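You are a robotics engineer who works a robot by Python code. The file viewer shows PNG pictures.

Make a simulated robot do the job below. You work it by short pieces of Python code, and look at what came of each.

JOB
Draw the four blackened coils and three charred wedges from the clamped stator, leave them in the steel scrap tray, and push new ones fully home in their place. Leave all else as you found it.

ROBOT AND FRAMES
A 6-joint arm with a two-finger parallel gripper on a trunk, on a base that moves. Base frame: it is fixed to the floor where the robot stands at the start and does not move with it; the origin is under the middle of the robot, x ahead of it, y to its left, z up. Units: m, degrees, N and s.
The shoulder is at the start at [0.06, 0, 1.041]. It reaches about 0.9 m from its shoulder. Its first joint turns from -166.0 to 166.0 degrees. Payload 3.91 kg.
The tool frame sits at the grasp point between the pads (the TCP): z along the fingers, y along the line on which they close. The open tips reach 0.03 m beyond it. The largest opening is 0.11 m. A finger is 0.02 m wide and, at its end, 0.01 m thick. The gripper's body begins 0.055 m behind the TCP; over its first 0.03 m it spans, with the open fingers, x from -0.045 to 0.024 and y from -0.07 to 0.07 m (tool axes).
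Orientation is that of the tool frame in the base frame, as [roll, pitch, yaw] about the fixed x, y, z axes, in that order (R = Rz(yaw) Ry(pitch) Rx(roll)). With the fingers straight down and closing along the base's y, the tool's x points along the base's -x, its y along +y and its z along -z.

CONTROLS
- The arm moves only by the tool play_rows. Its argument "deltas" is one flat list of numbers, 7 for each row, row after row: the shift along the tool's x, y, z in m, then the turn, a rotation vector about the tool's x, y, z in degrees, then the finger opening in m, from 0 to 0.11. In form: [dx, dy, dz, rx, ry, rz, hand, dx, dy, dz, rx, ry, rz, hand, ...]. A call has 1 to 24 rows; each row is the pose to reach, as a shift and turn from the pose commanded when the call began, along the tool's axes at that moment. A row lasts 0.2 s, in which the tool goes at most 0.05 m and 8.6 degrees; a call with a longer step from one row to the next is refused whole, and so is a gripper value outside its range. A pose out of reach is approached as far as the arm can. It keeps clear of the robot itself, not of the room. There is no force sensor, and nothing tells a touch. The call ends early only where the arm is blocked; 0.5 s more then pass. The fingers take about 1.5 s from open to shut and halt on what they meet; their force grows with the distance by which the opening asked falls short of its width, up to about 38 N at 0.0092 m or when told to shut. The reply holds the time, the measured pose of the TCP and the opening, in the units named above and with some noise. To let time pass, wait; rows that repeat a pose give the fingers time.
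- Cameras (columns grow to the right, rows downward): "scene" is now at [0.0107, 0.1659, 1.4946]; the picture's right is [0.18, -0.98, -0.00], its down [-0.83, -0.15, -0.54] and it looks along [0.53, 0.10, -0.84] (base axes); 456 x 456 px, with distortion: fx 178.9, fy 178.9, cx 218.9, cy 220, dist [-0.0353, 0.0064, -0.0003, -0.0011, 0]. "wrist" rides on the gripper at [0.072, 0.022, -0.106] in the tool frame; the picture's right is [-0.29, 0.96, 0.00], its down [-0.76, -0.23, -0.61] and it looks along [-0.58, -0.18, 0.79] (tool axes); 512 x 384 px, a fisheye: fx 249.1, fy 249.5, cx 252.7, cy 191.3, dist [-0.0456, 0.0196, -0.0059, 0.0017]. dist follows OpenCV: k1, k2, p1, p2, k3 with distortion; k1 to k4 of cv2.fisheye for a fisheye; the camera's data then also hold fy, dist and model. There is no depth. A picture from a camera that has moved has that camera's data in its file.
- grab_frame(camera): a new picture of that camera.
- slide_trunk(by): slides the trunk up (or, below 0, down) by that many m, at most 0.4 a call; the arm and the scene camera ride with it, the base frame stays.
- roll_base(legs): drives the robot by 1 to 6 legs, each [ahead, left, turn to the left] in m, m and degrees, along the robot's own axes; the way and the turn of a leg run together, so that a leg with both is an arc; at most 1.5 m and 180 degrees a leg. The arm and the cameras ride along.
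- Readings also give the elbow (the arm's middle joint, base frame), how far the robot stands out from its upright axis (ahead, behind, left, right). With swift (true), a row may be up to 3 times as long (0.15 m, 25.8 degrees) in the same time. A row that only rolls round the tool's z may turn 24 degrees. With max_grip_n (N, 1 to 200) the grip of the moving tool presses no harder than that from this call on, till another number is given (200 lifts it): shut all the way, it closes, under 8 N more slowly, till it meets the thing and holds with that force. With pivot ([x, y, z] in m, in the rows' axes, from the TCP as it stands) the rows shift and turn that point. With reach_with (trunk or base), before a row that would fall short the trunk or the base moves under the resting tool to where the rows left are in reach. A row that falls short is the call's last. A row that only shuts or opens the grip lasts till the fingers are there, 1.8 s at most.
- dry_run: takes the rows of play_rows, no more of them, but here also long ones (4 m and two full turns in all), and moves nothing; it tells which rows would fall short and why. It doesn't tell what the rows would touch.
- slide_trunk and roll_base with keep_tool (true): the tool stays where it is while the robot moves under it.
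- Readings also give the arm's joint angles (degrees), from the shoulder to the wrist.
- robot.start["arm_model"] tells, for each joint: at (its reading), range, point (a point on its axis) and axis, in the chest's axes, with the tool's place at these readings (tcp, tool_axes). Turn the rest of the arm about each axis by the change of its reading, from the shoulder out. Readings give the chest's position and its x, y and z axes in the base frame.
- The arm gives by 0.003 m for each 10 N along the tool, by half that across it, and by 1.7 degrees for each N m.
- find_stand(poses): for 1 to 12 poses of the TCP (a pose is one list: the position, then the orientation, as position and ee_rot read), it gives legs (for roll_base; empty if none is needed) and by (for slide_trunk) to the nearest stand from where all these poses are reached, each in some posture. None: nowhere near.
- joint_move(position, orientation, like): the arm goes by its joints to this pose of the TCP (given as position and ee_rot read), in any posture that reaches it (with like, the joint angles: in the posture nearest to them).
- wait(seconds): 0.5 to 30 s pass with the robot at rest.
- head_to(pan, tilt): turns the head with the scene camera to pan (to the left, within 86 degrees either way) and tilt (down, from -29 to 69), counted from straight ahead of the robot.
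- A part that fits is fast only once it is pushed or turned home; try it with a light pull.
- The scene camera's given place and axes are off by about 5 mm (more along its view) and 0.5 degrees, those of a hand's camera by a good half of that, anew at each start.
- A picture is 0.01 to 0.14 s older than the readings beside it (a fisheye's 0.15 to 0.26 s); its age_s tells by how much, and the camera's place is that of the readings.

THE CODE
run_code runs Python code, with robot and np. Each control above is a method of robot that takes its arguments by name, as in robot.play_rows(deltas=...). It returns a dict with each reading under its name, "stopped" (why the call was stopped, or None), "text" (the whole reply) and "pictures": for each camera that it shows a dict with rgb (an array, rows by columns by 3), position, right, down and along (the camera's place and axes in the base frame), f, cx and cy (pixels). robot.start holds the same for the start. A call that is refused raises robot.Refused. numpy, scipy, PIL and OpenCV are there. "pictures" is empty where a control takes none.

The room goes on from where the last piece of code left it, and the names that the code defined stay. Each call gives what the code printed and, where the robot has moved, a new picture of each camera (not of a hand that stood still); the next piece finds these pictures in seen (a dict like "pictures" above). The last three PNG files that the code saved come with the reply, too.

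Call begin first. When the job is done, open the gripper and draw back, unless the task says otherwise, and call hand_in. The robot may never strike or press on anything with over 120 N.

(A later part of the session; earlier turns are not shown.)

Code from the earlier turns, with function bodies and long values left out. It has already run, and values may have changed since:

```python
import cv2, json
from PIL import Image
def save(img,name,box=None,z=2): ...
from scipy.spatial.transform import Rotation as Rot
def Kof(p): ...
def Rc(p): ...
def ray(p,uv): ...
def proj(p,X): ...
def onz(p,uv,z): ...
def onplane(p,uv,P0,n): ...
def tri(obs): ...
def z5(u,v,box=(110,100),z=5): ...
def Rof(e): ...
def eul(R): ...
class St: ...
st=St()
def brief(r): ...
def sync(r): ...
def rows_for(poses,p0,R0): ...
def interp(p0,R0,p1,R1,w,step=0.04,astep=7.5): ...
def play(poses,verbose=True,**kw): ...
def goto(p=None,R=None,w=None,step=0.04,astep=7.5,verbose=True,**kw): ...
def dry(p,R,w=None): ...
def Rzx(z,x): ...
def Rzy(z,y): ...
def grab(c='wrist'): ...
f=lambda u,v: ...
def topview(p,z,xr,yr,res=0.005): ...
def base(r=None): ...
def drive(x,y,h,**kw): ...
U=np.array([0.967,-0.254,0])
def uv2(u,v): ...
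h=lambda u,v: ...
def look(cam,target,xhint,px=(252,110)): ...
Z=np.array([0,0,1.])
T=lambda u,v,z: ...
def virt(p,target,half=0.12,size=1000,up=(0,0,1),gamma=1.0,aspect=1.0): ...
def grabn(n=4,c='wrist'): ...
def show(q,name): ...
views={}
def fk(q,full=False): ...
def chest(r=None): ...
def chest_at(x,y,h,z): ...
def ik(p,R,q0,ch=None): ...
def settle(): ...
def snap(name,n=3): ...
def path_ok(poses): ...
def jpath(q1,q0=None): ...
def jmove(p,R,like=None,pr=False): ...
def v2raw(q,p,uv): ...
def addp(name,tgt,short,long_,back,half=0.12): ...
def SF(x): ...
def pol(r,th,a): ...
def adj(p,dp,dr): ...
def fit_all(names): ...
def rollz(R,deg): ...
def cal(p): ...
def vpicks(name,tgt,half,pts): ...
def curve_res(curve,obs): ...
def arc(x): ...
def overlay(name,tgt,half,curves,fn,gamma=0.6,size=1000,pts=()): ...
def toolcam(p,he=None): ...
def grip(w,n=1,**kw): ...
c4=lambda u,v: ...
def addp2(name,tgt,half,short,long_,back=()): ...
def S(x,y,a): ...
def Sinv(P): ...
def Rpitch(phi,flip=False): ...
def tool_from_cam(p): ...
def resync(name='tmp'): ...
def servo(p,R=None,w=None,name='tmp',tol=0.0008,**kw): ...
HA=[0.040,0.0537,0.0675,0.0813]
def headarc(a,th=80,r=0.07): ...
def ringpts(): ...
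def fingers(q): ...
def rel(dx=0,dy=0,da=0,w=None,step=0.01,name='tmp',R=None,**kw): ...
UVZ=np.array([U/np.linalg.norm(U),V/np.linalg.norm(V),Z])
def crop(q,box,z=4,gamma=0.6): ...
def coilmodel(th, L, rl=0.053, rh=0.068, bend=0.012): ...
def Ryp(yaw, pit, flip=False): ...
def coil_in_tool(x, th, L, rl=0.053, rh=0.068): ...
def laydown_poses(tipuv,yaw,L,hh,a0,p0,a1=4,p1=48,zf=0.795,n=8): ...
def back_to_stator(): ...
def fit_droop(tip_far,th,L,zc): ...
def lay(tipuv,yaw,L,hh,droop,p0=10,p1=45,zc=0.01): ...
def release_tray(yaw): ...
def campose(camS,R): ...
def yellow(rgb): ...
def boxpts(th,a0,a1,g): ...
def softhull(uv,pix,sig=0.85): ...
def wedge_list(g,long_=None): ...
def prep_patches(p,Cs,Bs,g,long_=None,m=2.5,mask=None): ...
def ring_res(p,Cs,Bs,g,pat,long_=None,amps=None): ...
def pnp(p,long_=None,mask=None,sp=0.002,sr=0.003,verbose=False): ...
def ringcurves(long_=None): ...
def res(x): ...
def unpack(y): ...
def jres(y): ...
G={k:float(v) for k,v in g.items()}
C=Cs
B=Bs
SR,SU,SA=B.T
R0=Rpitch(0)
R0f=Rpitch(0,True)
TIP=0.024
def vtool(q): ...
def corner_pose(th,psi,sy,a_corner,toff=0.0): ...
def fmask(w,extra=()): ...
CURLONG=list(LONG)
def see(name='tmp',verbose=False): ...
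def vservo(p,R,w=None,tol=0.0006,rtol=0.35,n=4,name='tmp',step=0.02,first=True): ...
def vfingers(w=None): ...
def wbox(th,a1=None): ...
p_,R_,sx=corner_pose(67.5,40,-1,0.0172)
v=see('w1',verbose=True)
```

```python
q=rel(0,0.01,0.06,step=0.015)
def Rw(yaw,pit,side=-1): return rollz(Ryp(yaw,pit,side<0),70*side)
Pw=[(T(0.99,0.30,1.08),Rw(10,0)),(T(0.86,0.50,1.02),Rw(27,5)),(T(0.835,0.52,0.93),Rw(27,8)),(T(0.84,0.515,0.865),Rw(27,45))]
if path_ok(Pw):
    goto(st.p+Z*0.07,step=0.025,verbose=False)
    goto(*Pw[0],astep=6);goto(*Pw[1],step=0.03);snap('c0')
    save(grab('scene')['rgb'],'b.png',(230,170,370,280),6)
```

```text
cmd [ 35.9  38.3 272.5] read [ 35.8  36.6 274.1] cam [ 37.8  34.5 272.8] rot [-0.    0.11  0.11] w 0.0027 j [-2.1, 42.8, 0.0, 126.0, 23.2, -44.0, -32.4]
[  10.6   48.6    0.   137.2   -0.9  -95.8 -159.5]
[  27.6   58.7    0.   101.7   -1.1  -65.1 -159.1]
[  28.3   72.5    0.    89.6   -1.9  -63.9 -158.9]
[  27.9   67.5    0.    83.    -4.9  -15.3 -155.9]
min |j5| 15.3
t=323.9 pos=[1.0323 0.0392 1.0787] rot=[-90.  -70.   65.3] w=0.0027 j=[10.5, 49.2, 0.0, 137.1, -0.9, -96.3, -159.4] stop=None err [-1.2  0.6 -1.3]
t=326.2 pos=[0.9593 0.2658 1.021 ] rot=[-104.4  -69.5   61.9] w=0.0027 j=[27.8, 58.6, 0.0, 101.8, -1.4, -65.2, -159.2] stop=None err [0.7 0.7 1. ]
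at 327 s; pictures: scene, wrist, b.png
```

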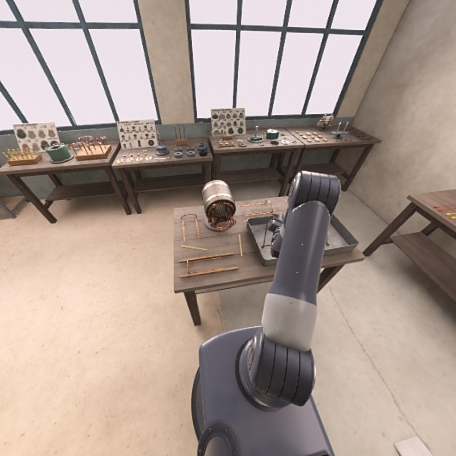

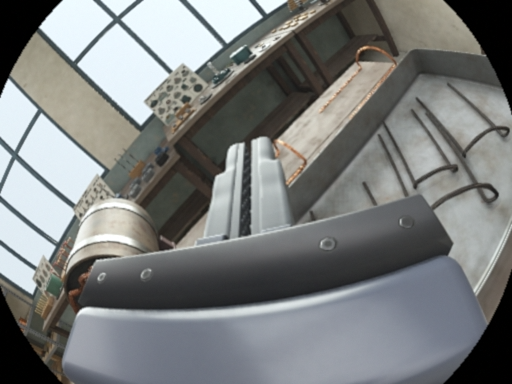

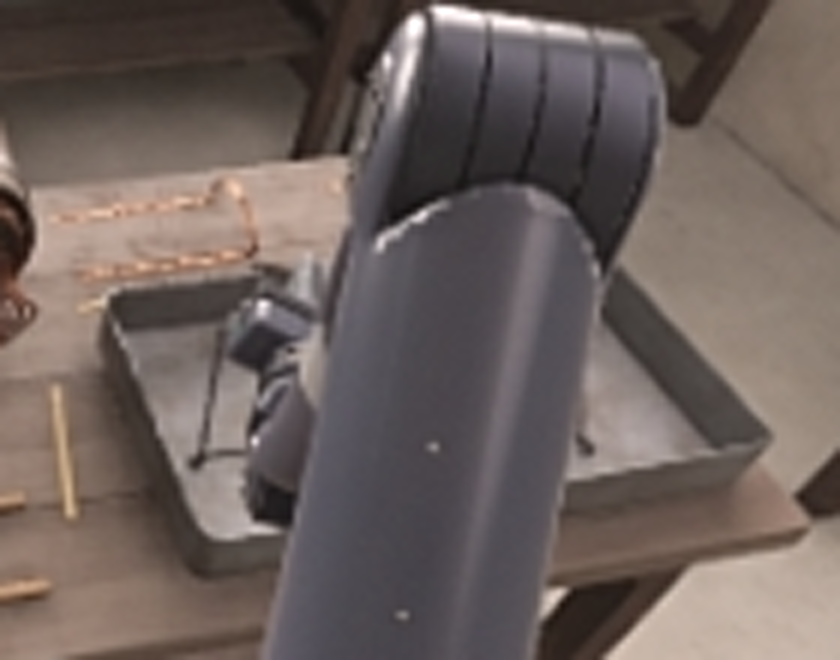

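```python
def lay_wedge(tipuv,yaw,side=-1,sx=-1,Lw=0.141):
    dt=np.array([sx*np.sin(np.radians(40)),0,np.cos(np.radians(40))]);cn=np.array([sx*0.008,0,TIP-0.003])
    R1=Rw(yaw,5,side);d=R1@dt;tip=T(*tipuv,0.794);dh=d*[1,1,0];dh/=np.linalg.norm(dh);a0=np.arcsin(-d[2]);out=[]
    for t in np.linspace(0,1,5):
        a=a0+(np.radians(19)-a0)*t;R=Rw(yaw,5+42*t,side)
        out.append((tip-dh*Lw*np.cos(a)+Z*Lw*np.sin(a)-R@cn,R))
    pre=(out[0][0]+Z*0.09,R1);print(UVZ@out[-1][0])
    if not path_ok([pre]+out): return
    goto(*pre,step=0.03,verbose=False);goto(*out[0],step=0.015,verbose=False)
    for P_ in out[1:]:
        goto(*P_,step=0.012,astep=4,verbose=False)
        if not st.ok:return
    print(brief(st.last));grip(0.02,2);goto(st.p-st.R[:,2]*0.03+Z*0.01,step=0.015,verbose=False);goto(st.p+Z*0.13,Rw(yaw,35,side))
    snap('c3')
lay_wedge((0.715,0.555),27)
save(grab('scene')['rgb'],'b.png',(230,170,370,280),6)
```

```text
[0.8553 0.5306 0.8604]
[  30.    65.2    0.    93.1   -3.8  -63.2 -158.1]
[  29.9   79.2    0.    85.2   -3.5  -69.1 -158.6]
[  30.3   74.6    0.    88.1   -4.3  -57.  -158.1]
[  30.5   70.9    0.    88.7   -5.4  -43.5 -157.3]
[  30.7   68.3    0.    87.1   -7.3  -28.8 -155.6]
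[  30.7   67.3    0.    83.3  -13.3  -13.6 -149.7]
min |j5| 13.6
t=333.9 pos=[0.9595 0.2933 0.8587] rot=[-162.7  -40.   112. ] w=0.0027 j=[29.9, 67.4, 0.0, 83.3, -9.6, -13.7, -152.8] stop=None
width 0.0201
t=337.9 pos=[0.9746 0.2803 1.0219] rot=[-153.9  -50.3  105.6] w=0.0201 j=[30.9, 45.5, 0.0, 97.9, -12.1, -18.5, -150.5] stop=None err [-2.7 -2.  -0.4]
at 338 s; pictures: scene, wrist, b.png
```

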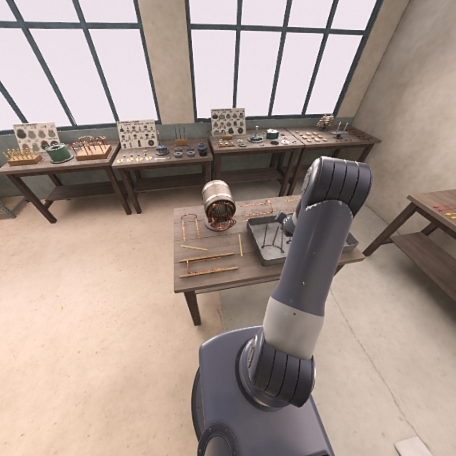

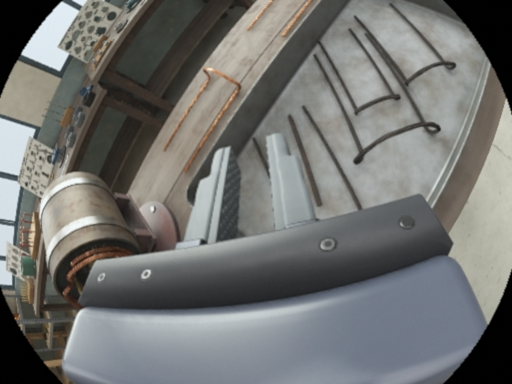

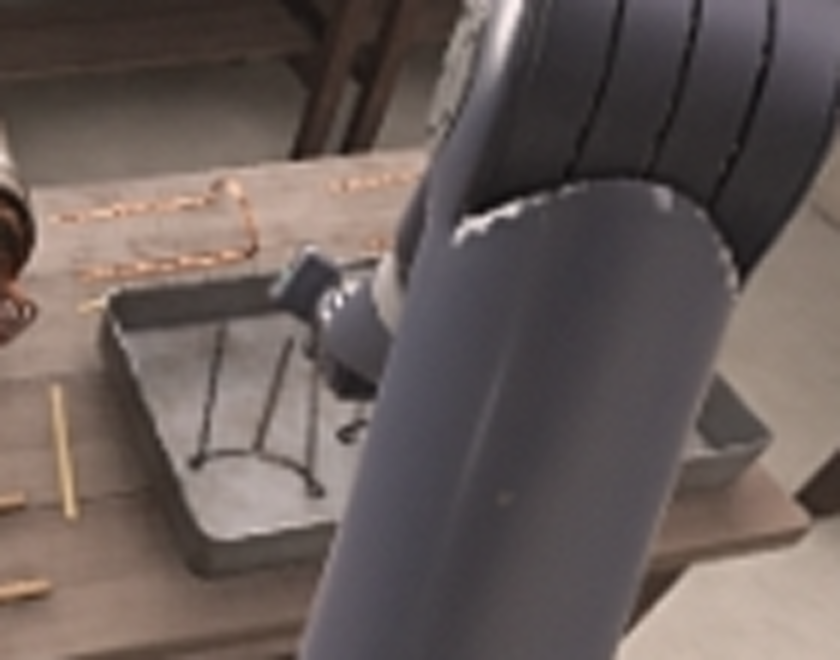

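```python
goto(T(0.97,0.32,1.06),Rw(10,5),w=0.08,verbose=False)
goto(S(0.0,0.045,0.14),R0f,verbose=False);v=see('e5',True)
overlay(v,S(0.035,0.022,0.0),0.035,[],'b.png');
p_,R_,sx=corner_pose(37.5,40,-1,0.042)
print(path_ok([(p_+SA*0.03,R_),(p_,R_)]))
goto(p_+SA*0.03,R_,w=0.011,astep=5);st.off[:]=0;st.offR=np.eye(3)
v=vservo(p_,R_,tol=0.001)
p_,R_,sx=corner_pose(37.5,40,-1,0.028);v=vservo(p_,R_,step=0.006,n=3,tol=0.0008)
overlay(v,S(0.025,0.03,0.025),0.045,ringcurves(CURLONG)+wbox(37.5)+vfingers(),'a.png');
```

```text
pnp [-0.3  -0.5  -0.39  0.3   1.11  3.81] rms 0.39 [13, 22, 20, 19, 15, 14, 18, 17, 19, 21, 21, 14, 18, 16, 22, 16, 15, 17, 20]
[ -9.9  57.6   0.   90.1  60.6 -46.8 -88.9]
[ -9.2  59.8   0.   83.8  63.4 -44.6 -93.7]
min |j5| 44.6
True
t=346.1 pos=[0.8208 0.0526 0.9879] rot=[-115.7   28.6   28.2] w=0.0108 j=[-10.1, 58.0, 0.0, 89.9, 60.5, -47.1, -88.4] stop=None err [-0.4 -0.6 -0.8]
  vs err [-2.67  3.5   0.52] [-0.05 -0.01  0.07]
  vs err [-0.5  -0.25  0.12] [-0.02  0.01  0.07]
  vs err [0.59 0.49 0.25] [-0.15 -0.13  0.01]
  vs err [-0.4  -0.65 -0.26] [-0.13 -0.1  -0.07]
  vs err [-0.1   1.1  -0.29] [-0.06 -0.16  0.  ]
at 353 s; pictures: scene, wrist, b.png, a.png
```

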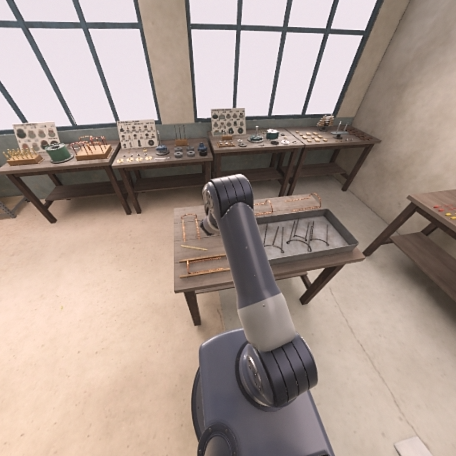

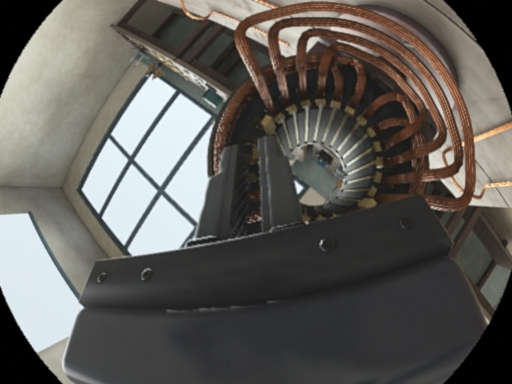

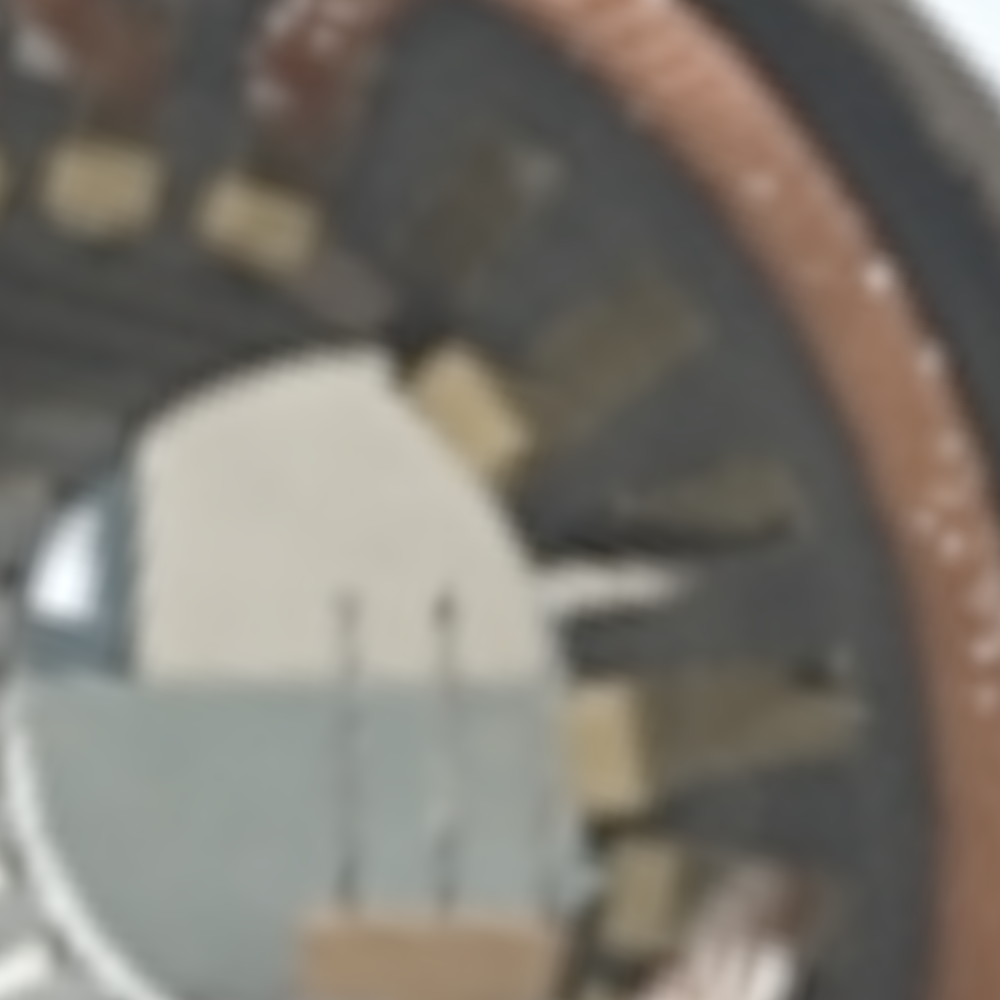

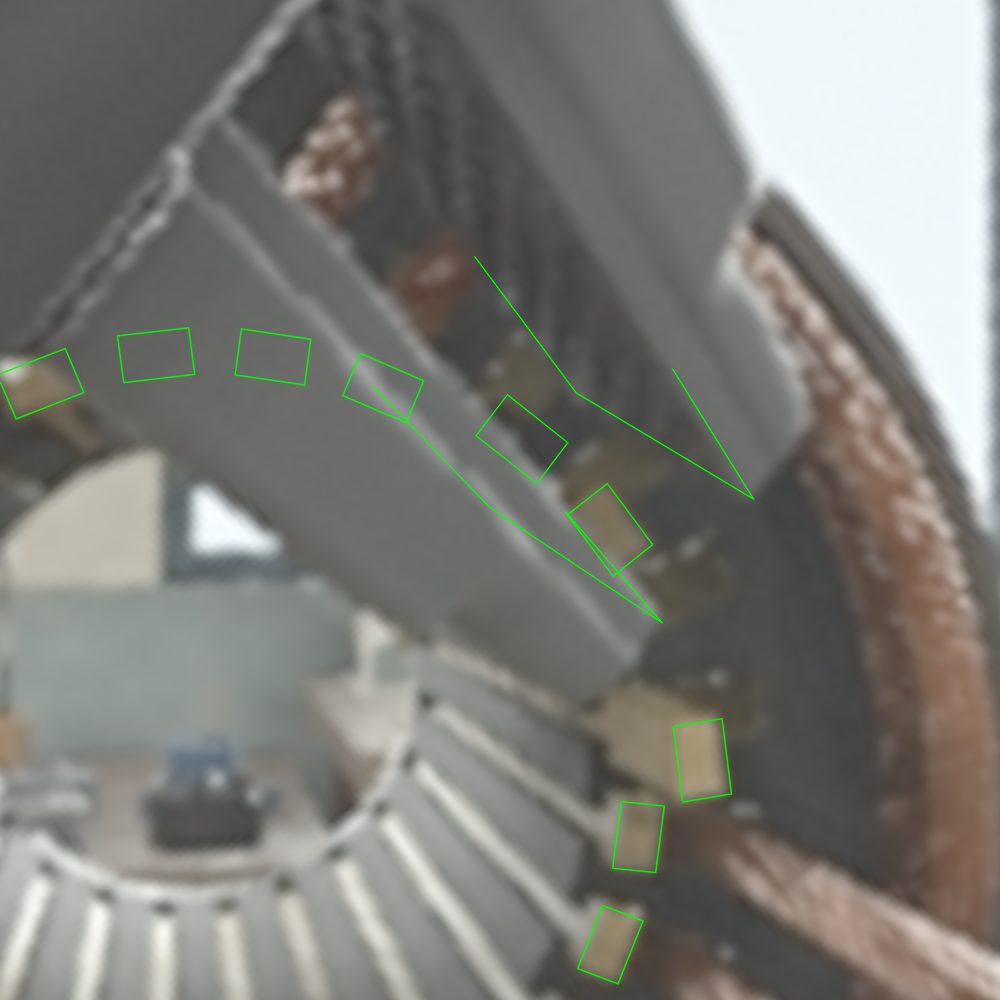

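```python
p_,R_,sx=corner_pose(37.5,40,-1,0.0172);v=vservo(p_,R_,step=0.004,n=3,tol=0.0009,rtol=0.6)
r=grip(0.0,2)
q=rel(0,0,0.015,step=0.003)
if 0.0015<q['w']<0.004:
    q=rel(0,0,0.06,step=0.008);q=rel(0,0,0.06,step=0.008);q=rel(0,0,0.04,step=0.008);q=rel(0,0.01,0.055,step=0.015)
    goto(st.p+Z*0.05,step=0.025,verbose=False)
    goto(*Pw[0],astep=6);goto(*Pw[1],step=0.03);snap('c0')
    save(grab('scene')['rgb'],'b.png',(230,170,370,280),5)
```

```text
vs err [-0.12 -0.44 -0.18] [-0.17 -0.12  0.08]
width 0.0028
cmd [18.  44.5 57.4] read [18.6 42.5 56.7] cam [19.8 43.8 56.9] rot [0.17 0.26 0.09] w 0.0028 j [-9.5, 60.3, 0.0, 81.5, 64.9, -44.1, -95.7]
cmd [ 18.   44.5 117.4] read [ 17.8  43.7 116.7] cam [ 20.1  44.3 117.4] rot [0.11 0.21 0.03] w 0.0026 j [-10.9, 55.8, 0.0, 94.2, 59.6, -48.6, -86.3]
cmd [ 18.   44.5 177.4] read [ 17.2  43.5 176.4] cam [ 19.7  41.4 176.5] rot [0.11 0.21 0.03] w 0.0026 j [-12.8, 52.7, 0.0, 105.6, 56.1, -53.7, -78.0]
cmd [ 18.   44.5 217.4] read [ 18.3  44.4 218. ] cam [ 20.   43.  219.1] rot [0.11 0.21 0.03] w 0.0026 j [-14.4, 50.9, 0.0, 113.2, 54.5, -57.4, -72.5]
cmd [ 18.   54.5 272.4] read [ 16.9  52.8 274. ] cam [ 18.9  52.  273.6] rot [0.11 0.21 0.03] w 0.0026 j [-17.3, 48.2, 0.0, 122.7, 54.4, -61.8, -66.5]
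t=371.2 pos=[1.0338 0.0385 1.0791] rot=[-88.7 -70.1  64. ] w=0.0026 j=[10.7, 49.5, 0.0, 137.1, -1.1, -97.0, -159.5] stop=None err [ 0.3 -0.1 -0.9]
t=373.6 pos=[0.959  0.2624 1.0178] rot=[-103.9  -69.6   61.4] w=0.0026 j=[27.4, 59.0, 0.0, 102.1, -1.0, -66.0, -159.3] stop=None err [ 0.4 -2.7 -2.2]
at 374 s; pictures: scene, wrist, b.png
```

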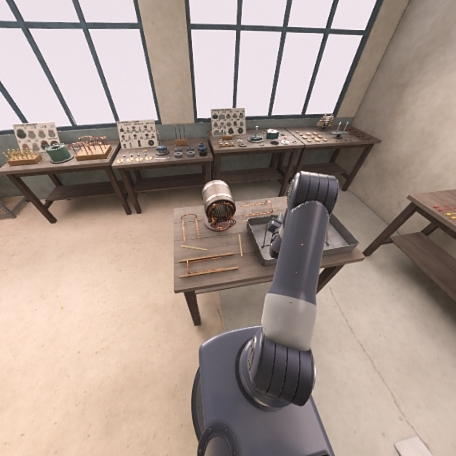

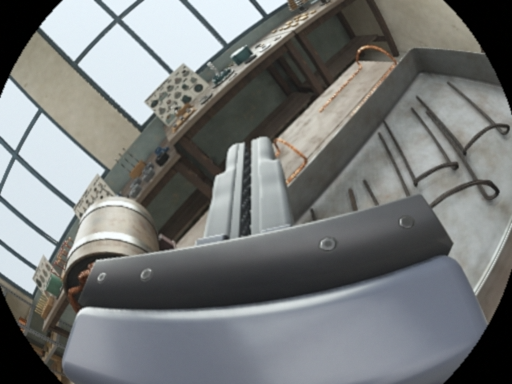

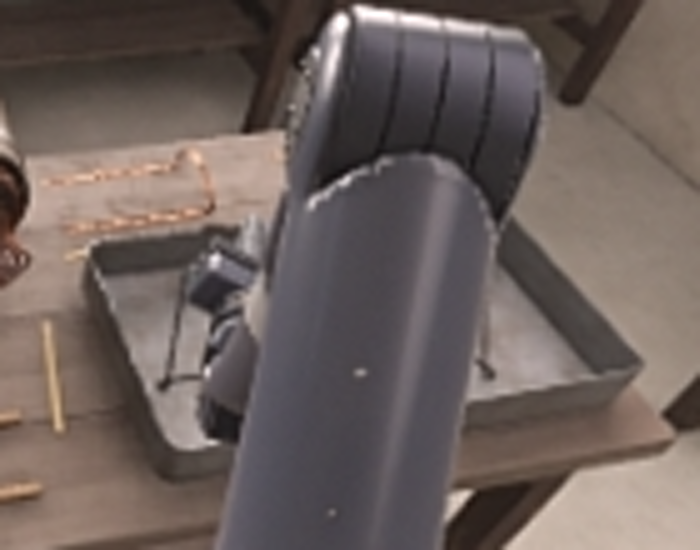

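```python
lay_wedge((0.712,0.535),27);show(views['c3'],'b.png')
goto(T(0.97,0.32,1.06),Rw(10,5),w=0.012,verbose=False)
p_,R_,sx=corner_pose(-67.5,40,1,0.042)
P_=[(S(0,0.06,0.2),rollz(R0,-90)),(p_+SA*0.03,R_),(p_,R_)]
if path_ok(P_):
    goto(*P_[0],verbose=False);goto(*P_[1],astep=5);st.off[:]=0;st.offR=np.eye(3)
    v=vservo(p_,R_,tol=0.001)
    p_,R_,sx=corner_pose(-67.5,40,1,0.028);v=vservo(p_,R_,step=0.006,n=3,tol=0.0008)
    overlay(v,S(-0.035,0.02,0.025),0.045,ringcurves(CURLONG)+wbox(-67.5)+vfingers(),'a.png',size=800);
```

```text
[0.8523 0.5106 0.8604]
[  27.2   64.9    0.    94.7   -0.7  -64.4 -159.3]
[  27.1   78.9    0.    86.8   -0.5  -70.5 -159.4]
[  27.5   74.4    0.    89.7   -1.1  -58.4 -159.2]
[  27.8   70.6    0.    90.4   -1.8  -44.8 -158.8]
[  28.1   67.9    0.    88.9   -2.9  -30.1 -158. ]
[  28.2   66.7    0.    85.1   -5.6  -14.7 -155.4]
min |j5| 14.7
t=381.0 pos=[0.9526 0.2774 0.8597] rot=[-162.1  -40.3  111.7] w=0.0029 j=[28.1, 67.1, 0.0, 84.8, -5.8, -15.3, -155.2] stop=None
width 0.02
t=384.6 pos=[0.9691 0.2634 1.0184] rot=[-154.2  -50.3  105.9] w=0.0200 j=[28.5, 45.1, 0.0, 99.4, -5.1, -19.2, -155.8] stop=None err [-0.3 -0.3 -3.9]
[  0.9  62.8   0.  115.9  -0.5 -89.4   0.6]
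[  2.4  53.7   0.   92.4 -42.  -24.6  56.2]
[  2.3  56.1   0.   86.  -48.5 -21.7  63.3]
min |j5| 21.7
t=394.8 pos=[ 0.8052 -0.0035  0.9715] rot=[146.9  46.1 -40.1] w=0.0119 j=[2.4, 53.9, 0.0, 92.3, -41.3, -24.9, 55.0] stop=None err [ 0.1  0.7 -1.2]
  vs err [ 2.49  5.11 -1.59] [-0.23 -0.05 -0.19]
  vs err [-0.79 -0.77  0.01] [ 0.16 -0.22  0.38]
  vs err [-0.08 -0.26  0.66] [-0.12 -0.17 -0.34]
  vs err [-0.3  -0.    0.13] [-0.23  0.42  0.2 ]
  vs err [1.   0.7  0.95] [ 0.33 -0.11  0.1 ]
  vs err [-0.29 -0.05  0.41] [-0.07 -0.04 -0.01]
at 402 s; pictures: scene, wrist, b.png, a.png
```

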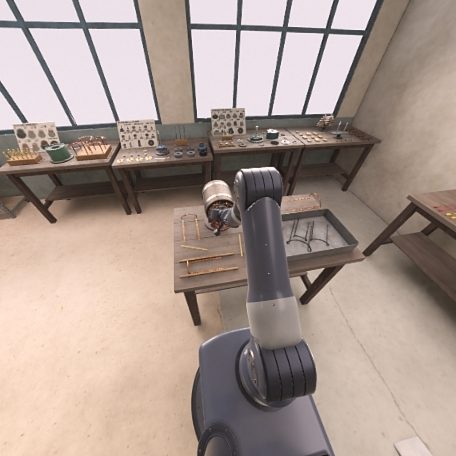

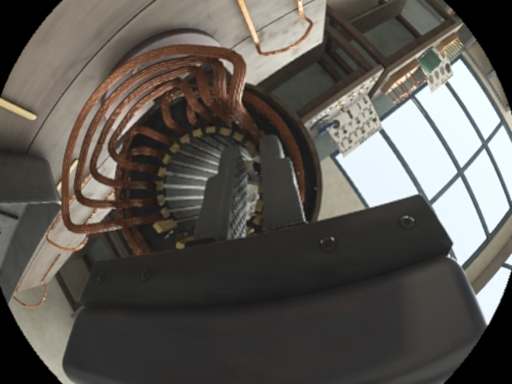

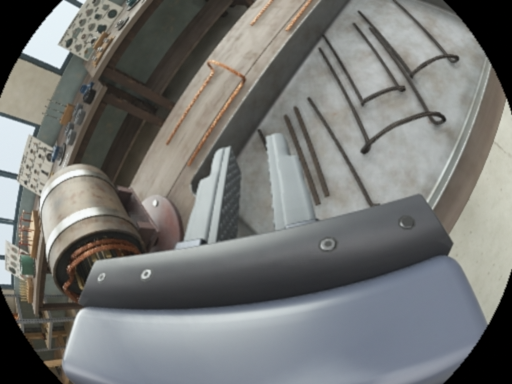

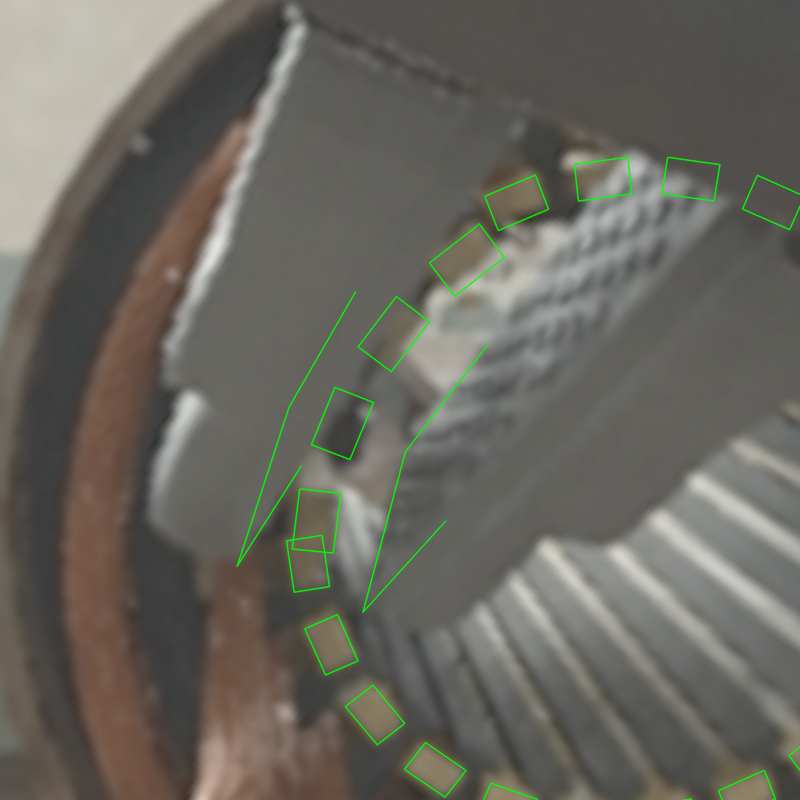

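```python
p_,R_,sx=corner_pose(-67.5,40,1,0.0172);v=vservo(p_,R_,step=0.004,n=3,tol=0.0009,rtol=0.6)
r=grip(0.0,2)
q=rel(0,0,0.015,step=0.003)
if 0.0015<q['w']<0.004:
    q=rel(0,0,0.06,step=0.008);q=rel(0,0,0.06,step=0.008);q=rel(0,0,0.04,step=0.008);q=rel(0,0.01,0.055,step=0.015)
    P_=[(st.p+Z*0.06,st.R),(T(0.99,0.26,1.08),rollz(R0,-90)),Pw[0],Pw[1]]
    if path_ok(P_):
        for x in P_: goto(*x,step=0.03,astep=6,verbose=False)
        print(brief(st.last))
        lay_wedge((0.712,0.52),27);show(views['c3'],'b.png')
```

```text
vs err [-1.06  0.44 -0.91] [-0.08 -0.12  0.03]
  vs err [ 0.42 -0.39 -0.74] [-0.01 -0.12  0.08]
  vs err [-0.15  0.08 -0.11] [-0.04 -0.09 -0.02]
width 0.003
cmd [-37.1  29.1  55.9] read [-37.8  28.5  54.5] cam [-36.7  27.6  55. ] rot [0.2  0.26 0.  ] w 0.003 j [2.3, 56.4, 0.0, 83.8, -52.2, -20.5, 67.1]
cmd [-37.1  29.1 115.9] read [-37.9  27.5 115.8] cam [-37.5  27.  114.8] rot [ 0.2   0.36 -0.  ] w 0.003 j [2.5, 51.7, 0.0, 96.2, -39.6, -26.1, 53.2]
cmd [-37.1  29.1 175.9] read [-37.2  30.  174.1] cam [-37.6  28.  174.8] rot [ 0.11  0.16 -0.04] w 0.003 j [2.9, 47.8, 0.0, 107.9, -32.0, -32.5, 44.2]
cmd [-37.1  29.1 215.9] read [-37.1  28.4 216.1] cam [-37.6  26.9 215. ] rot [ 0.11  0.16 -0.04] w 0.003 j [3.2, 46.0, 0.0, 115.5, -28.2, -37.6, 39.3]
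cmd [-37.1  39.1 270.9] read [-37.5  36.1 271. ] cam [-37.6  35.1 270. ] rot [0.2  0.06 0.  ] w 0.003 j [3.9, 42.5, 0.0, 125.5, -25.7, -43.4, 35.0]
[  4.   28.6   0.  126.  -34.5 -31.5  46.2]
[  8.8  49.6   0.  137.7  -8.5 -98.   -0.5]
[  10.7   48.6    0.   137.2   -1.1  -95.7 -159.5]
[  27.7   58.6    0.   101.6   -1.2  -65.  -159.1]
min |j5| 31.5
t=428.2 pos=[0.9565 0.2661 1.0176] rot=[-103.8  -69.4   61.2] w=0.0030 j=[27.6, 59.1, 0.0, 101.3, -1.0, -65.4, -159.1] stop=None
[0.8523 0.4956 0.8604]
[  25.3   64.6    0.    95.8    1.4  -65.2 -160. ]
[  25.2   78.8    0.    87.8    1.5  -71.4 -159.8]
[  25.6   74.2    0.    90.8    1.   -59.2 -159.8]
[  26.    70.3    0.    91.5    0.5  -45.6 -159.6]
[  26.3   67.6    0.    90.    -0.   -30.9 -159.4]
[  26.5   66.4    0.    86.3   -1.1  -15.5 -158.5]
min |j5| 15.5
t=435.0 pos=[0.9481 0.2631 0.8575] rot=[-162.6  -39.9  112. ] w=0.0000 j=[26.3, 66.8, 0.0, 85.9, -0.1, -15.5, -159.5] stop=None
width 0.0201
t=438.6 pos=[0.9661 0.2483 1.0196] rot=[-153.8  -50.5  105.7] w=0.0201 j=[26.6, 44.6, 0.0, 100.8, -0.4, -20.4, -159.1] stop=None err [ 0.5 -0.9 -2.7]
at 439 s; pictures: scene, wrist, b.png
```

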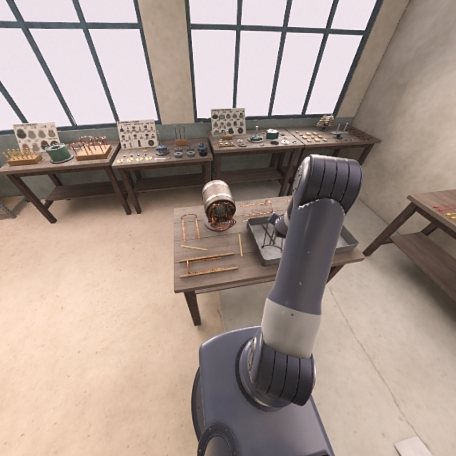

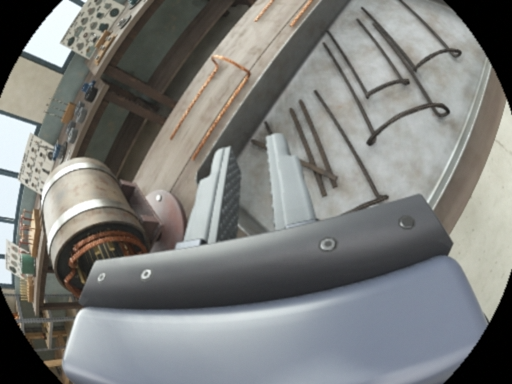

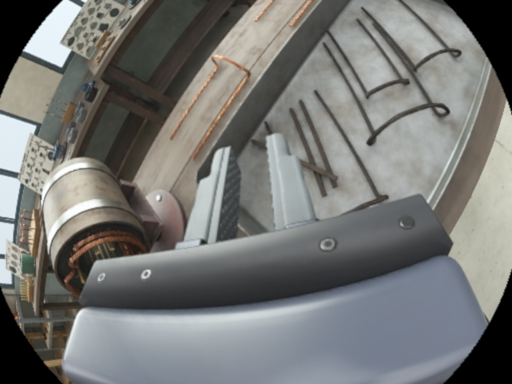

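```python
goto(T(0.95,0.35,1.10),rollz(Ryp(15,10),-90),w=0.11,verbose=False)
def Rd(xdir,tilt=0):
    # fingers down, tool x (camera side) along xdir ; tilt>0 leans the fingers away from the camera side
    x=np.array(xdir,float);x/=np.linalg.norm(x);t=np.radians(tilt)
    return Rzx(-Z*np.cos(t)-x*np.sin(t),x)
r=jmove(T(0.95,0.28,1.05),Rd(U),[0,20,0,110,0,60,0],True)
r=robot.slide_trunk(by=-0.12,keep_tool=True);sync(r);resync()
goto(T(0.87,0.33,0.92),Rd(U));snap('k0')
goto(T(0.92,0.08,0.92),Rd(U));snap('k1')
goto(T(0.80,0.05,0.92),Rd(U));snap('k2')
ims=[virt(cal(views[k]),T(*t,0.79),0.13,1000,up=-U,gamma=0.8,aspect=0.7)['rgb'] for k,t in(('k1',(0.89,0.10)),('k2',(0.74,0.06)))]
Image.fromarray(ims[0]).save('a.png');Image.fromarray(ims[1]).save('b.png')
show(virt(cal(views['k0']),T(0.80,0.33,0.79),0.07,600,up=-U,gamma=0.8,aspect=1.4),'c.png')
```

```text
[ 6.8 32.6  0.  92.1  0.7 55.3 -7.6] [[0.949, 0.349, 1.099], [0.925, 0.346, 1.064], [0.911, 0.339, 1.037], [0.909, 0.328, 1.021], [0.915, 0.313, 1.017], [0.929, 0.297, 1.027], [0.95, 0.28, 1.05]]
t=447.6 pos=[0.9888 0.0292 1.0487] rot=[-179.9    0.1  -14.7] w=0.1099 j=[6.7, 32.7, 0.0, 92.0, 0.7, 55.2, -7.6] stop=None err [-1.  -0.3 -1.3]
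t=452.3 pos=[0.923  0.1003 0.9192] rot=[-179.9    0.1  -14.7] w=0.1099 j=[11.2, 44.8, 0.0, 72.8, 0.7, 62.3, -11.9] stop=None err [-2.1  2.2 -0.8]
t=454.7 pos=[ 0.9093 -0.1581  0.9216] rot=[-179.8    0.1  -14.7] w=0.1099 j=[-18.4, 39.5, 0.0, 81.6, 0.5, 58.6, 17.8] stop=None err [-0.7 -1.8  1.6]
t=456.5 pos=[ 0.7861 -0.1576  0.9205] rot=[-179.9   -0.2  -14.7] w=0.1099 j=[-17.7, 57.2, 0.0, 49.0, 0.6, 73.8, 17.2] stop=None err [-0.2 -2.7  0.5]
at 457 s; pictures: scene, wrist, a.png, b.png, c.png
```

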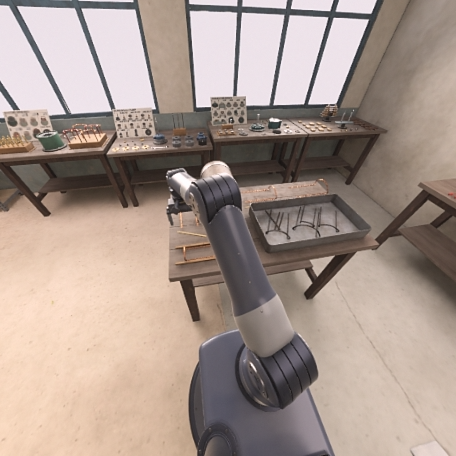

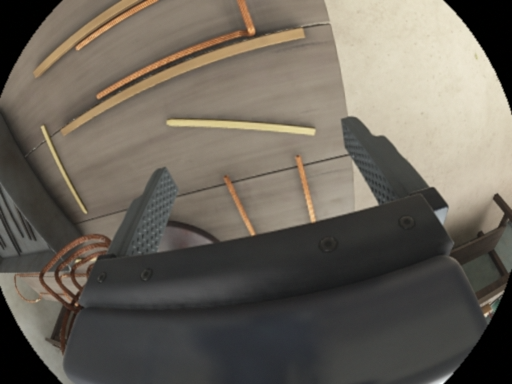

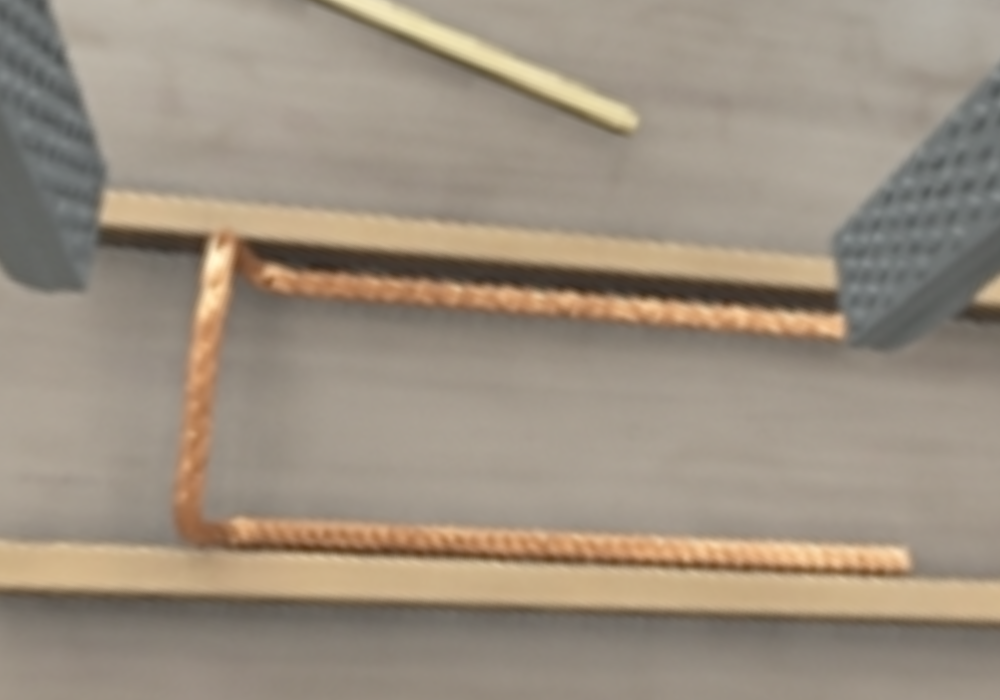

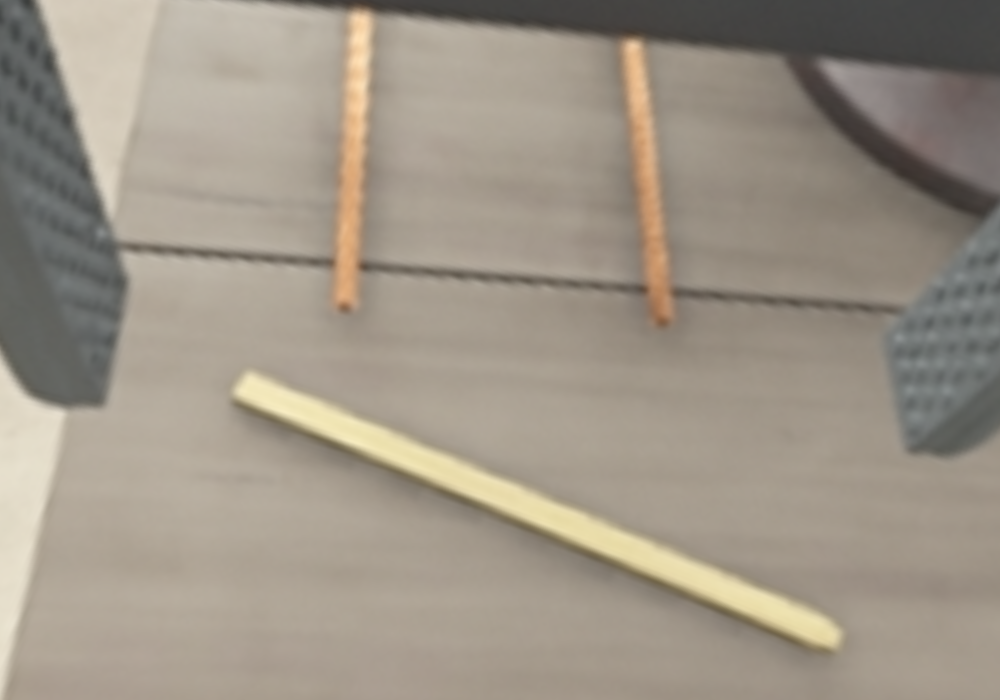

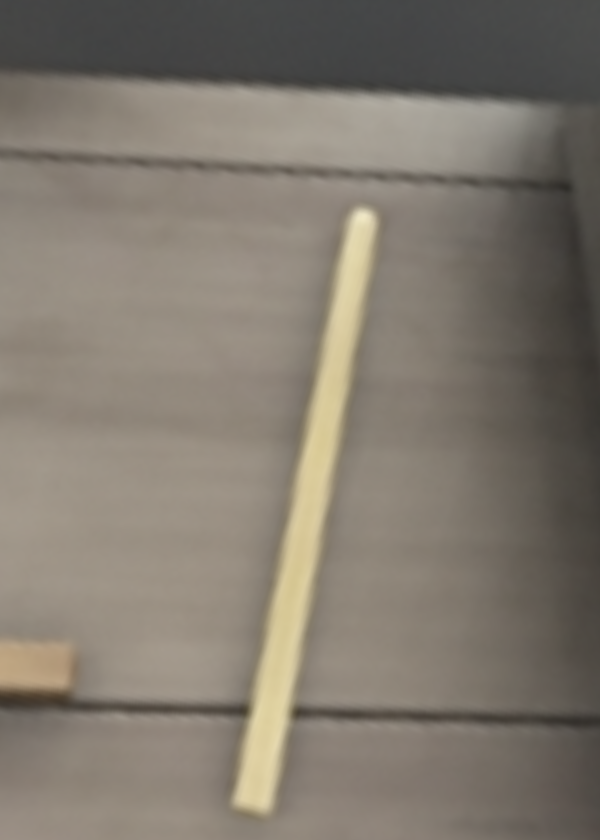

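```python
def stator_cloud(newcoils=()):
    P=[]
    for a in np.arange(-0.24,0.003,0.01):
        P+=[pol(0.087,t,a) for t in range(0,360,5)]
    for r in(0.04,0.05,0.06,0.07,0.08): P+=[pol(r,t,-0.004) for t in range(0,360,5)]
    for a,t0 in((0.011,22.5),(0.025,7.5)):
        for sg in(1,-1):
            P+=[pol(0.068,sg*t,a) for t in np.arange(t0,180-t0,2.)]+[pol(r,sg*t0,a-0.005) for r in(0.053,0.06)]
    for k,th in enumerate((37.5,52.5,67.5,82.5)):
        M=coilmodel(th,HA[k]+0.003);M=M+[0,0,HA[k]];P+=list(M*[1,-1,1])
        if k in newcoils: P+=list(M)
    for t in CURLONG: P+=[pol(G['rw'],t,a) for a in np.arange(0,0.021,0.004)]
    return np.array(P)@B.T+C
def gripper_boxes(w):
    bx=[((-0.045,0.024),(-0.07,0.07),(-0.085,-0.055)),((-0.05,0.045),(-0.065,0.065),(-0.21,-0.085)),((0.045,0.10),(-0.005,0.05),(-0.135,-0.09))]
    for sy in(-1,1):
        for z0,z1,t in((0.008,TIP,0.011),(-0.055,0.008,0.018)):
            bx.append(((-0.01,0.01),tuple(sorted((sy*w/2,sy*(w/2+t)))),(z0,z1)))
    return bx
def clearance(p,R,w,cloud=None):
    L=((stator_cloud() if cloud is None else cloud)-p)@R;out=[]
    for b in gripper_boxes(w):
        lo=np.array([x[0] for x in b]);hi=np.array([x[1] for x in b]);out.append(np.linalg.norm(np.maximum(np.maximum(lo-L,L-hi),0),axis=1).min()-0.003)
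    return np.round(np.array(out)*1e3).astype(int)
for nm,cs,R_ in(('r',(0.042,0.019,0.16),Rot.from_rotvec(SU*np.radians(8)).as_matrix()@R0),('l',(-0.042,0.019,0.16),Rot.from_rotvec(SU*np.radians(-8)).as_matrix()@R0f),('t',(0.029,0.037,0.15),rollz(R0,-60))):
    p_,_=campose(cs,R_);print(nm,Sinv(p_),[clearance(p_,R_,w) for w in(0.0,0.11)])
```

```text
r [ 0.098  -0.0034  0.0432] [array([21, 49, 54, 14, 19, 14, 19]), array([21, 49, 54, 23, 36, 21, 32])]
l [-0.098   0.0414  0.0432] [array([21, 49, 54, 19, 28, 18, 22]), array([21, 49, 54, 43, 54, 15, 20])]
t [0.0842 0.0878 0.0422] [array([67, 63, 55, 28, 39, 26, 38]), array([67, 63, 55, 50, 58, 27, 39])]
at 457 s; pictures: none, as the robot has not moved
```

```python
goto(T(0.95,0.12,1.05),Rd(U),verbose=False);goto(T(0.98,0.24,1.08),Rd(U),verbose=False)
r=jmove(T(0.95,0.27,1.05),R0,[0,30,0,130,0,-70,90],True)
R_=Rot.from_rotvec(SU*np.radians(8)).as_matrix()@R0;p_,_=campose((0.042,0.019,0.165),R_)
goto(p_+SA*0.08,R_,verbose=False);goto(p_,R_,step=0.02);v=see('e6',True)
def faceview(v,cx,cy,half,size=800,a=None,gain=1.0,gamma=0.55):
    a=G['af'] if a is None else a
    g=np.linspace(-half,half,size);X,Y=np.meshgrid(cx+g,cy-g)
    uv=proj(v,np.c_[X.ravel(),Y.ravel(),np.full(X.size,a)]@B.T+C).astype(np.float32)
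    im=cv2.remap(v['rgb'].astype(np.float32),uv[:,0].reshape(X.shape),uv[:,1].reshape(X.shape),cv2.INTER_CUBIC)
    im=(255*np.clip(im*gain/255,0,1)**gamma).astype(np.uint8)
    f=lambda P:np.c_[(P[:,0]-cx+half)/(2*half)*(size-1),(cy+half-P[:,1])/(2*half)*(size-1)]
    return im,f
def drawslots(im,f,ths,r0=0.0425,r1=0.058,wd=0.007):
    for th in ths:
        er=pol(1,th,0);et=pol(1,th+90,0)
        for r in(0.040,0.045,0.050,0.055,0.060):
            for sg in(-1,1):
                u=f(np.array([er*r+et*sg*0.0035]))[0];cv2.circle(im,(int(u[0]),int(u[1])),2,(0,255,0),-1)
print(Sinv(v['position']))
im,f=faceview(v,0.038,0.024,0.028,900,gain=2.0,gamma=0.8);drawslots(im,f,(37.5,52.5,67.5,82.5));Image.fromarray(im).save('a.png')
```

```text
[  9.6  25.2   0.  132.8  -9.9 -69.   94.3] [[0.977, 0.239, 1.083], [0.935, 0.257, 1.037], [0.906, 0.271, 1.008], [0.891, 0.28, 0.997], [0.893, 0.282, 1.001], [0.912, 0.278, 1.02], [0.949, 0.27, 1.05]]
t=464.4 pos=[0.9868 0.0185 1.05  ] rot=[  89.4    0.  -105.6] w=0.1099 j=[9.2, 25.1, 0.0, 132.9, -9.2, -69.0, 93.9] stop=None err [-0.4 -1.3  0. ]
t=467.4 pos=[0.7953 0.1383 0.9447] rot=[ 89.5   0.1 -97.7] w=0.1099 j=[16.2, 59.2, 0.0, 87.3, -27.5, -60.2, 105.2] stop=None err [ 1.  -2.  -0.8]
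pnp [ 0.83  0.44  1.01  2.69 -4.72 -4.65] rms 0.32 [19, 13, 15, 15, 16, 18, 20, 20, 19, 26, 23]
[0.0412 0.0182 0.1639]
at 468 s; pictures: scene, wrist, a.png
```

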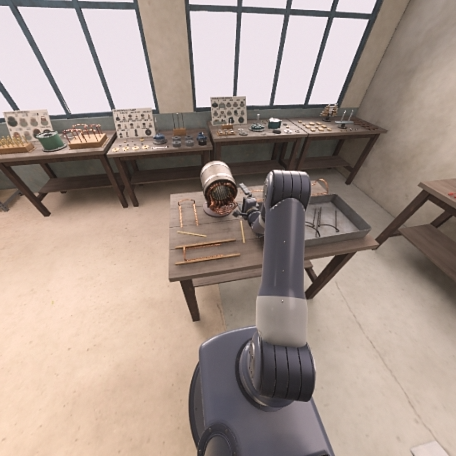

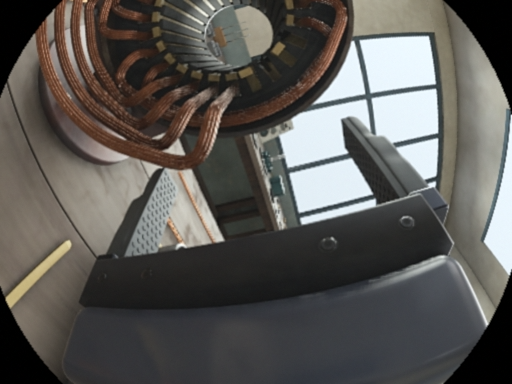

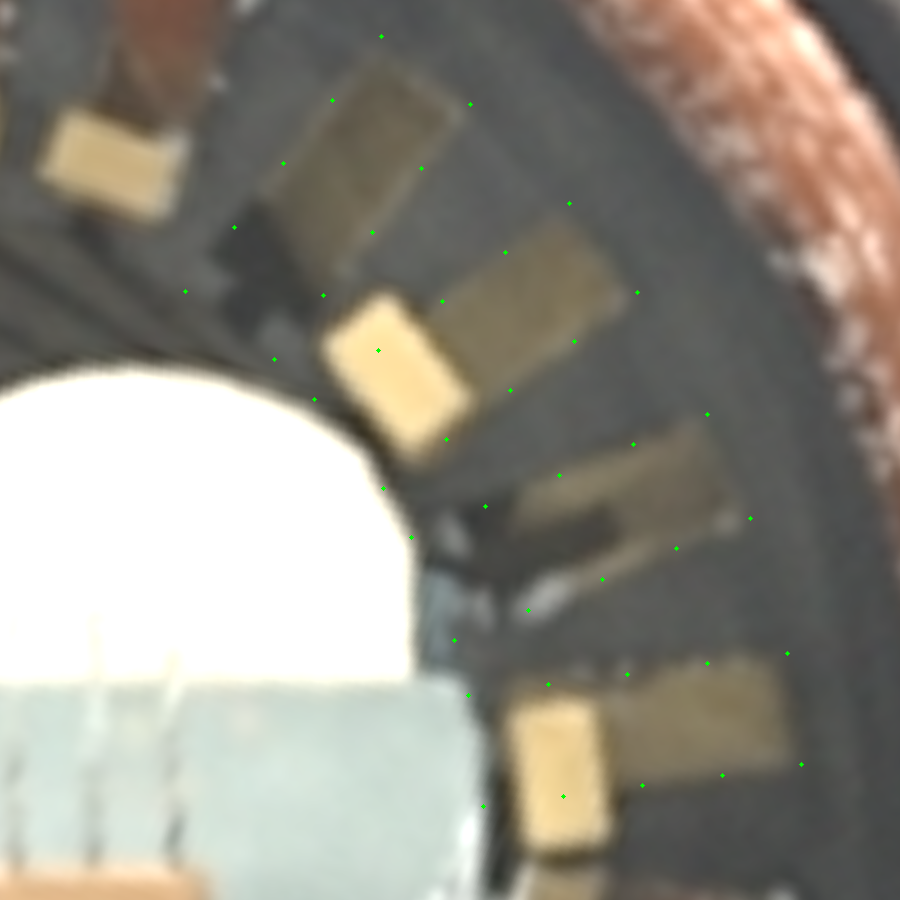

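```python
Un,Vn=UVZ[0],UVZ[1]
def TT(u,v,z): return Un*u+Vn*v+Z*z
def ortho(p,u0,v0,hu,hv,z,res=0.0003):
    us=np.arange(u0-hu,u0+hu,res);vs=np.arange(v0-hv,v0+hv,res);Ug,Vg=np.meshgrid(us,vs,indexing='ij')
    uv=proj(p,np.outer(Ug.ravel(),Un)+np.outer(Vg.ravel(),Vn)+Z*z).astype(np.float32)
    return cv2.remap(p['rgb'].astype(np.float32),uv[:,0].reshape(Ug.shape),uv[:,1].reshape(Ug.shape),cv2.INTER_CUBIC),Ug,Vg
def strip(p,u0,v0,z,hu=0.1,hv=0.1,thr=None):
    im,Ug,Vg=ortho(p,u0,v0,hu,hv,z);Y=yellow(im);Y=cv2.GaussianBlur(Y,(0,0),1)
    thr=thr or (np.percentile(Y,99.7)+np.median(Y))/2
    n,lab,stt,cen=cv2.connectedComponentsWithStats((Y>thr).astype(np.uint8))
    c=[i for i in range(1,n) if stt[i,4]>800];i=min(c,key=lambda i:np.hypot(cen[i][0]-Y.shape[1]/2,cen[i][1]-Y.shape[0]/2))
    P=np.c_[Ug[lab==i],Vg[lab==i]];m=P.mean(0);d=np.linalg.svd(P-m,full_matrices=False)[2][0];t=(P-m)@d
    lo,hi=np.percentile(t,0.1),np.percentile(t,99.9);w0=((t<lo+0.004)).sum();w1=((t>hi-0.004)).sum()
    if w1>w0: d=-d;lo,hi=-hi,-lo
    return dict(rear=m+d*lo,nose=m+d*hi,d=d,L=hi-lo,w=len(P)*0.0003**2/(hi-lo),ends=(int(w0),int(w1)))
for z in(0.78,0.785,0.79):
    print(z,'A',strip(cal(views['k0']),0.80,0.335,z,0.1,0.04),strip(cal(views['k2']),0.80,0.335,z,0.1,0.04))
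    print(z,'B',strip(cal(views['k1']),0.79,0.07,z,0.05,0.09)['nose'],strip(cal(views['k2']),0.79,0.07,z,0.05,0.09))
```

```text
0.78 A {'rear': array([0.8861, 0.3208]), 'nose': array([0.7274, 0.3482]), 'd': array([-0.9854,  0.1704]), 'L': np.float64(0.1609817890185729), 'w': np.float64(0.00777777416708634), 'ends': (258, 325)} {'rear': array([0.8872, 0.3305]), 'nose': array([0.7286, 0.3595]), 'd': array([-0.9838,  0.1794]), 'L': np.float64(0.16115867402393955), 'w': np.float64(0.010607868365472232), 'ends': (369, 435)}
0.78 B [ 0.7468 -0.0061] {'rear': array([ 0.7492, -0.0061]), 'nose': array([0.8091, 0.1452]), 'd': array([0.3676, 0.93  ]), 'L': np.float64(0.16272984556537046), 'w': np.float64(0.008497273473073686), 'ends': (361, 308)}
0.785 A {'rear': array([0.8871, 0.3206]), 'nose': array([0.7318, 0.3475]), 'd': array([-0.9854,  0.1704]), 'L': np.float64(0.15768133158428765), 'w': np.float64(0.0076237940656748455), 'ends': (253, 317)} {'rear': array([0.8869, 0.3244]), 'nose': array([0.7315, 0.3527]), 'd': array([-0.9837,  0.1796]), 'L': np.float64(0.15792848963302933), 'w': np.float64(0.010448146524000597), 'ends': (364, 432)}
0.785 B [ 0.7518 -0.0047] {'rear': array([ 0.7517, -0.0055]), 'nose': array([0.8103, 0.1428]), 'd': array([0.3676, 0.93  ]), 'L': np.float64(0.15945138239971707), 'w': np.float64(0.008327115011593377), 'ends': (354, 301)}
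0.79 A {'rear': array([0.8883, 0.3204]), 'nose': array([0.7361, 0.3467]), 'd': array([-0.9854,  0.1704]), 'L': np.float64(0.15444957901959633), 'w': np.float64(0.007463406551944985), 'ends': (245, 310)} {'rear': array([0.8866, 0.3182]), 'nose': array([0.7344, 0.346 ]), 'd': array([-0.9838,  0.1794]), 'L': np.float64(0.15469084263880142), 'w': np.float64(0.010278177899078764), 'ends': (360, 425)}
0.79 B [ 0.7567 -0.0034] {'rear': array([ 0.7542, -0.0048]), 'nose': array([0.8116, 0.1404]), 'd': array([0.3677, 0.93  ]), 'L': np.float64(0.15610824947150276), 'w': np.float64(0.008153765123299007), 'ends': (346, 297)}
at 468 s; pictures: none, as the robot has not moved
```

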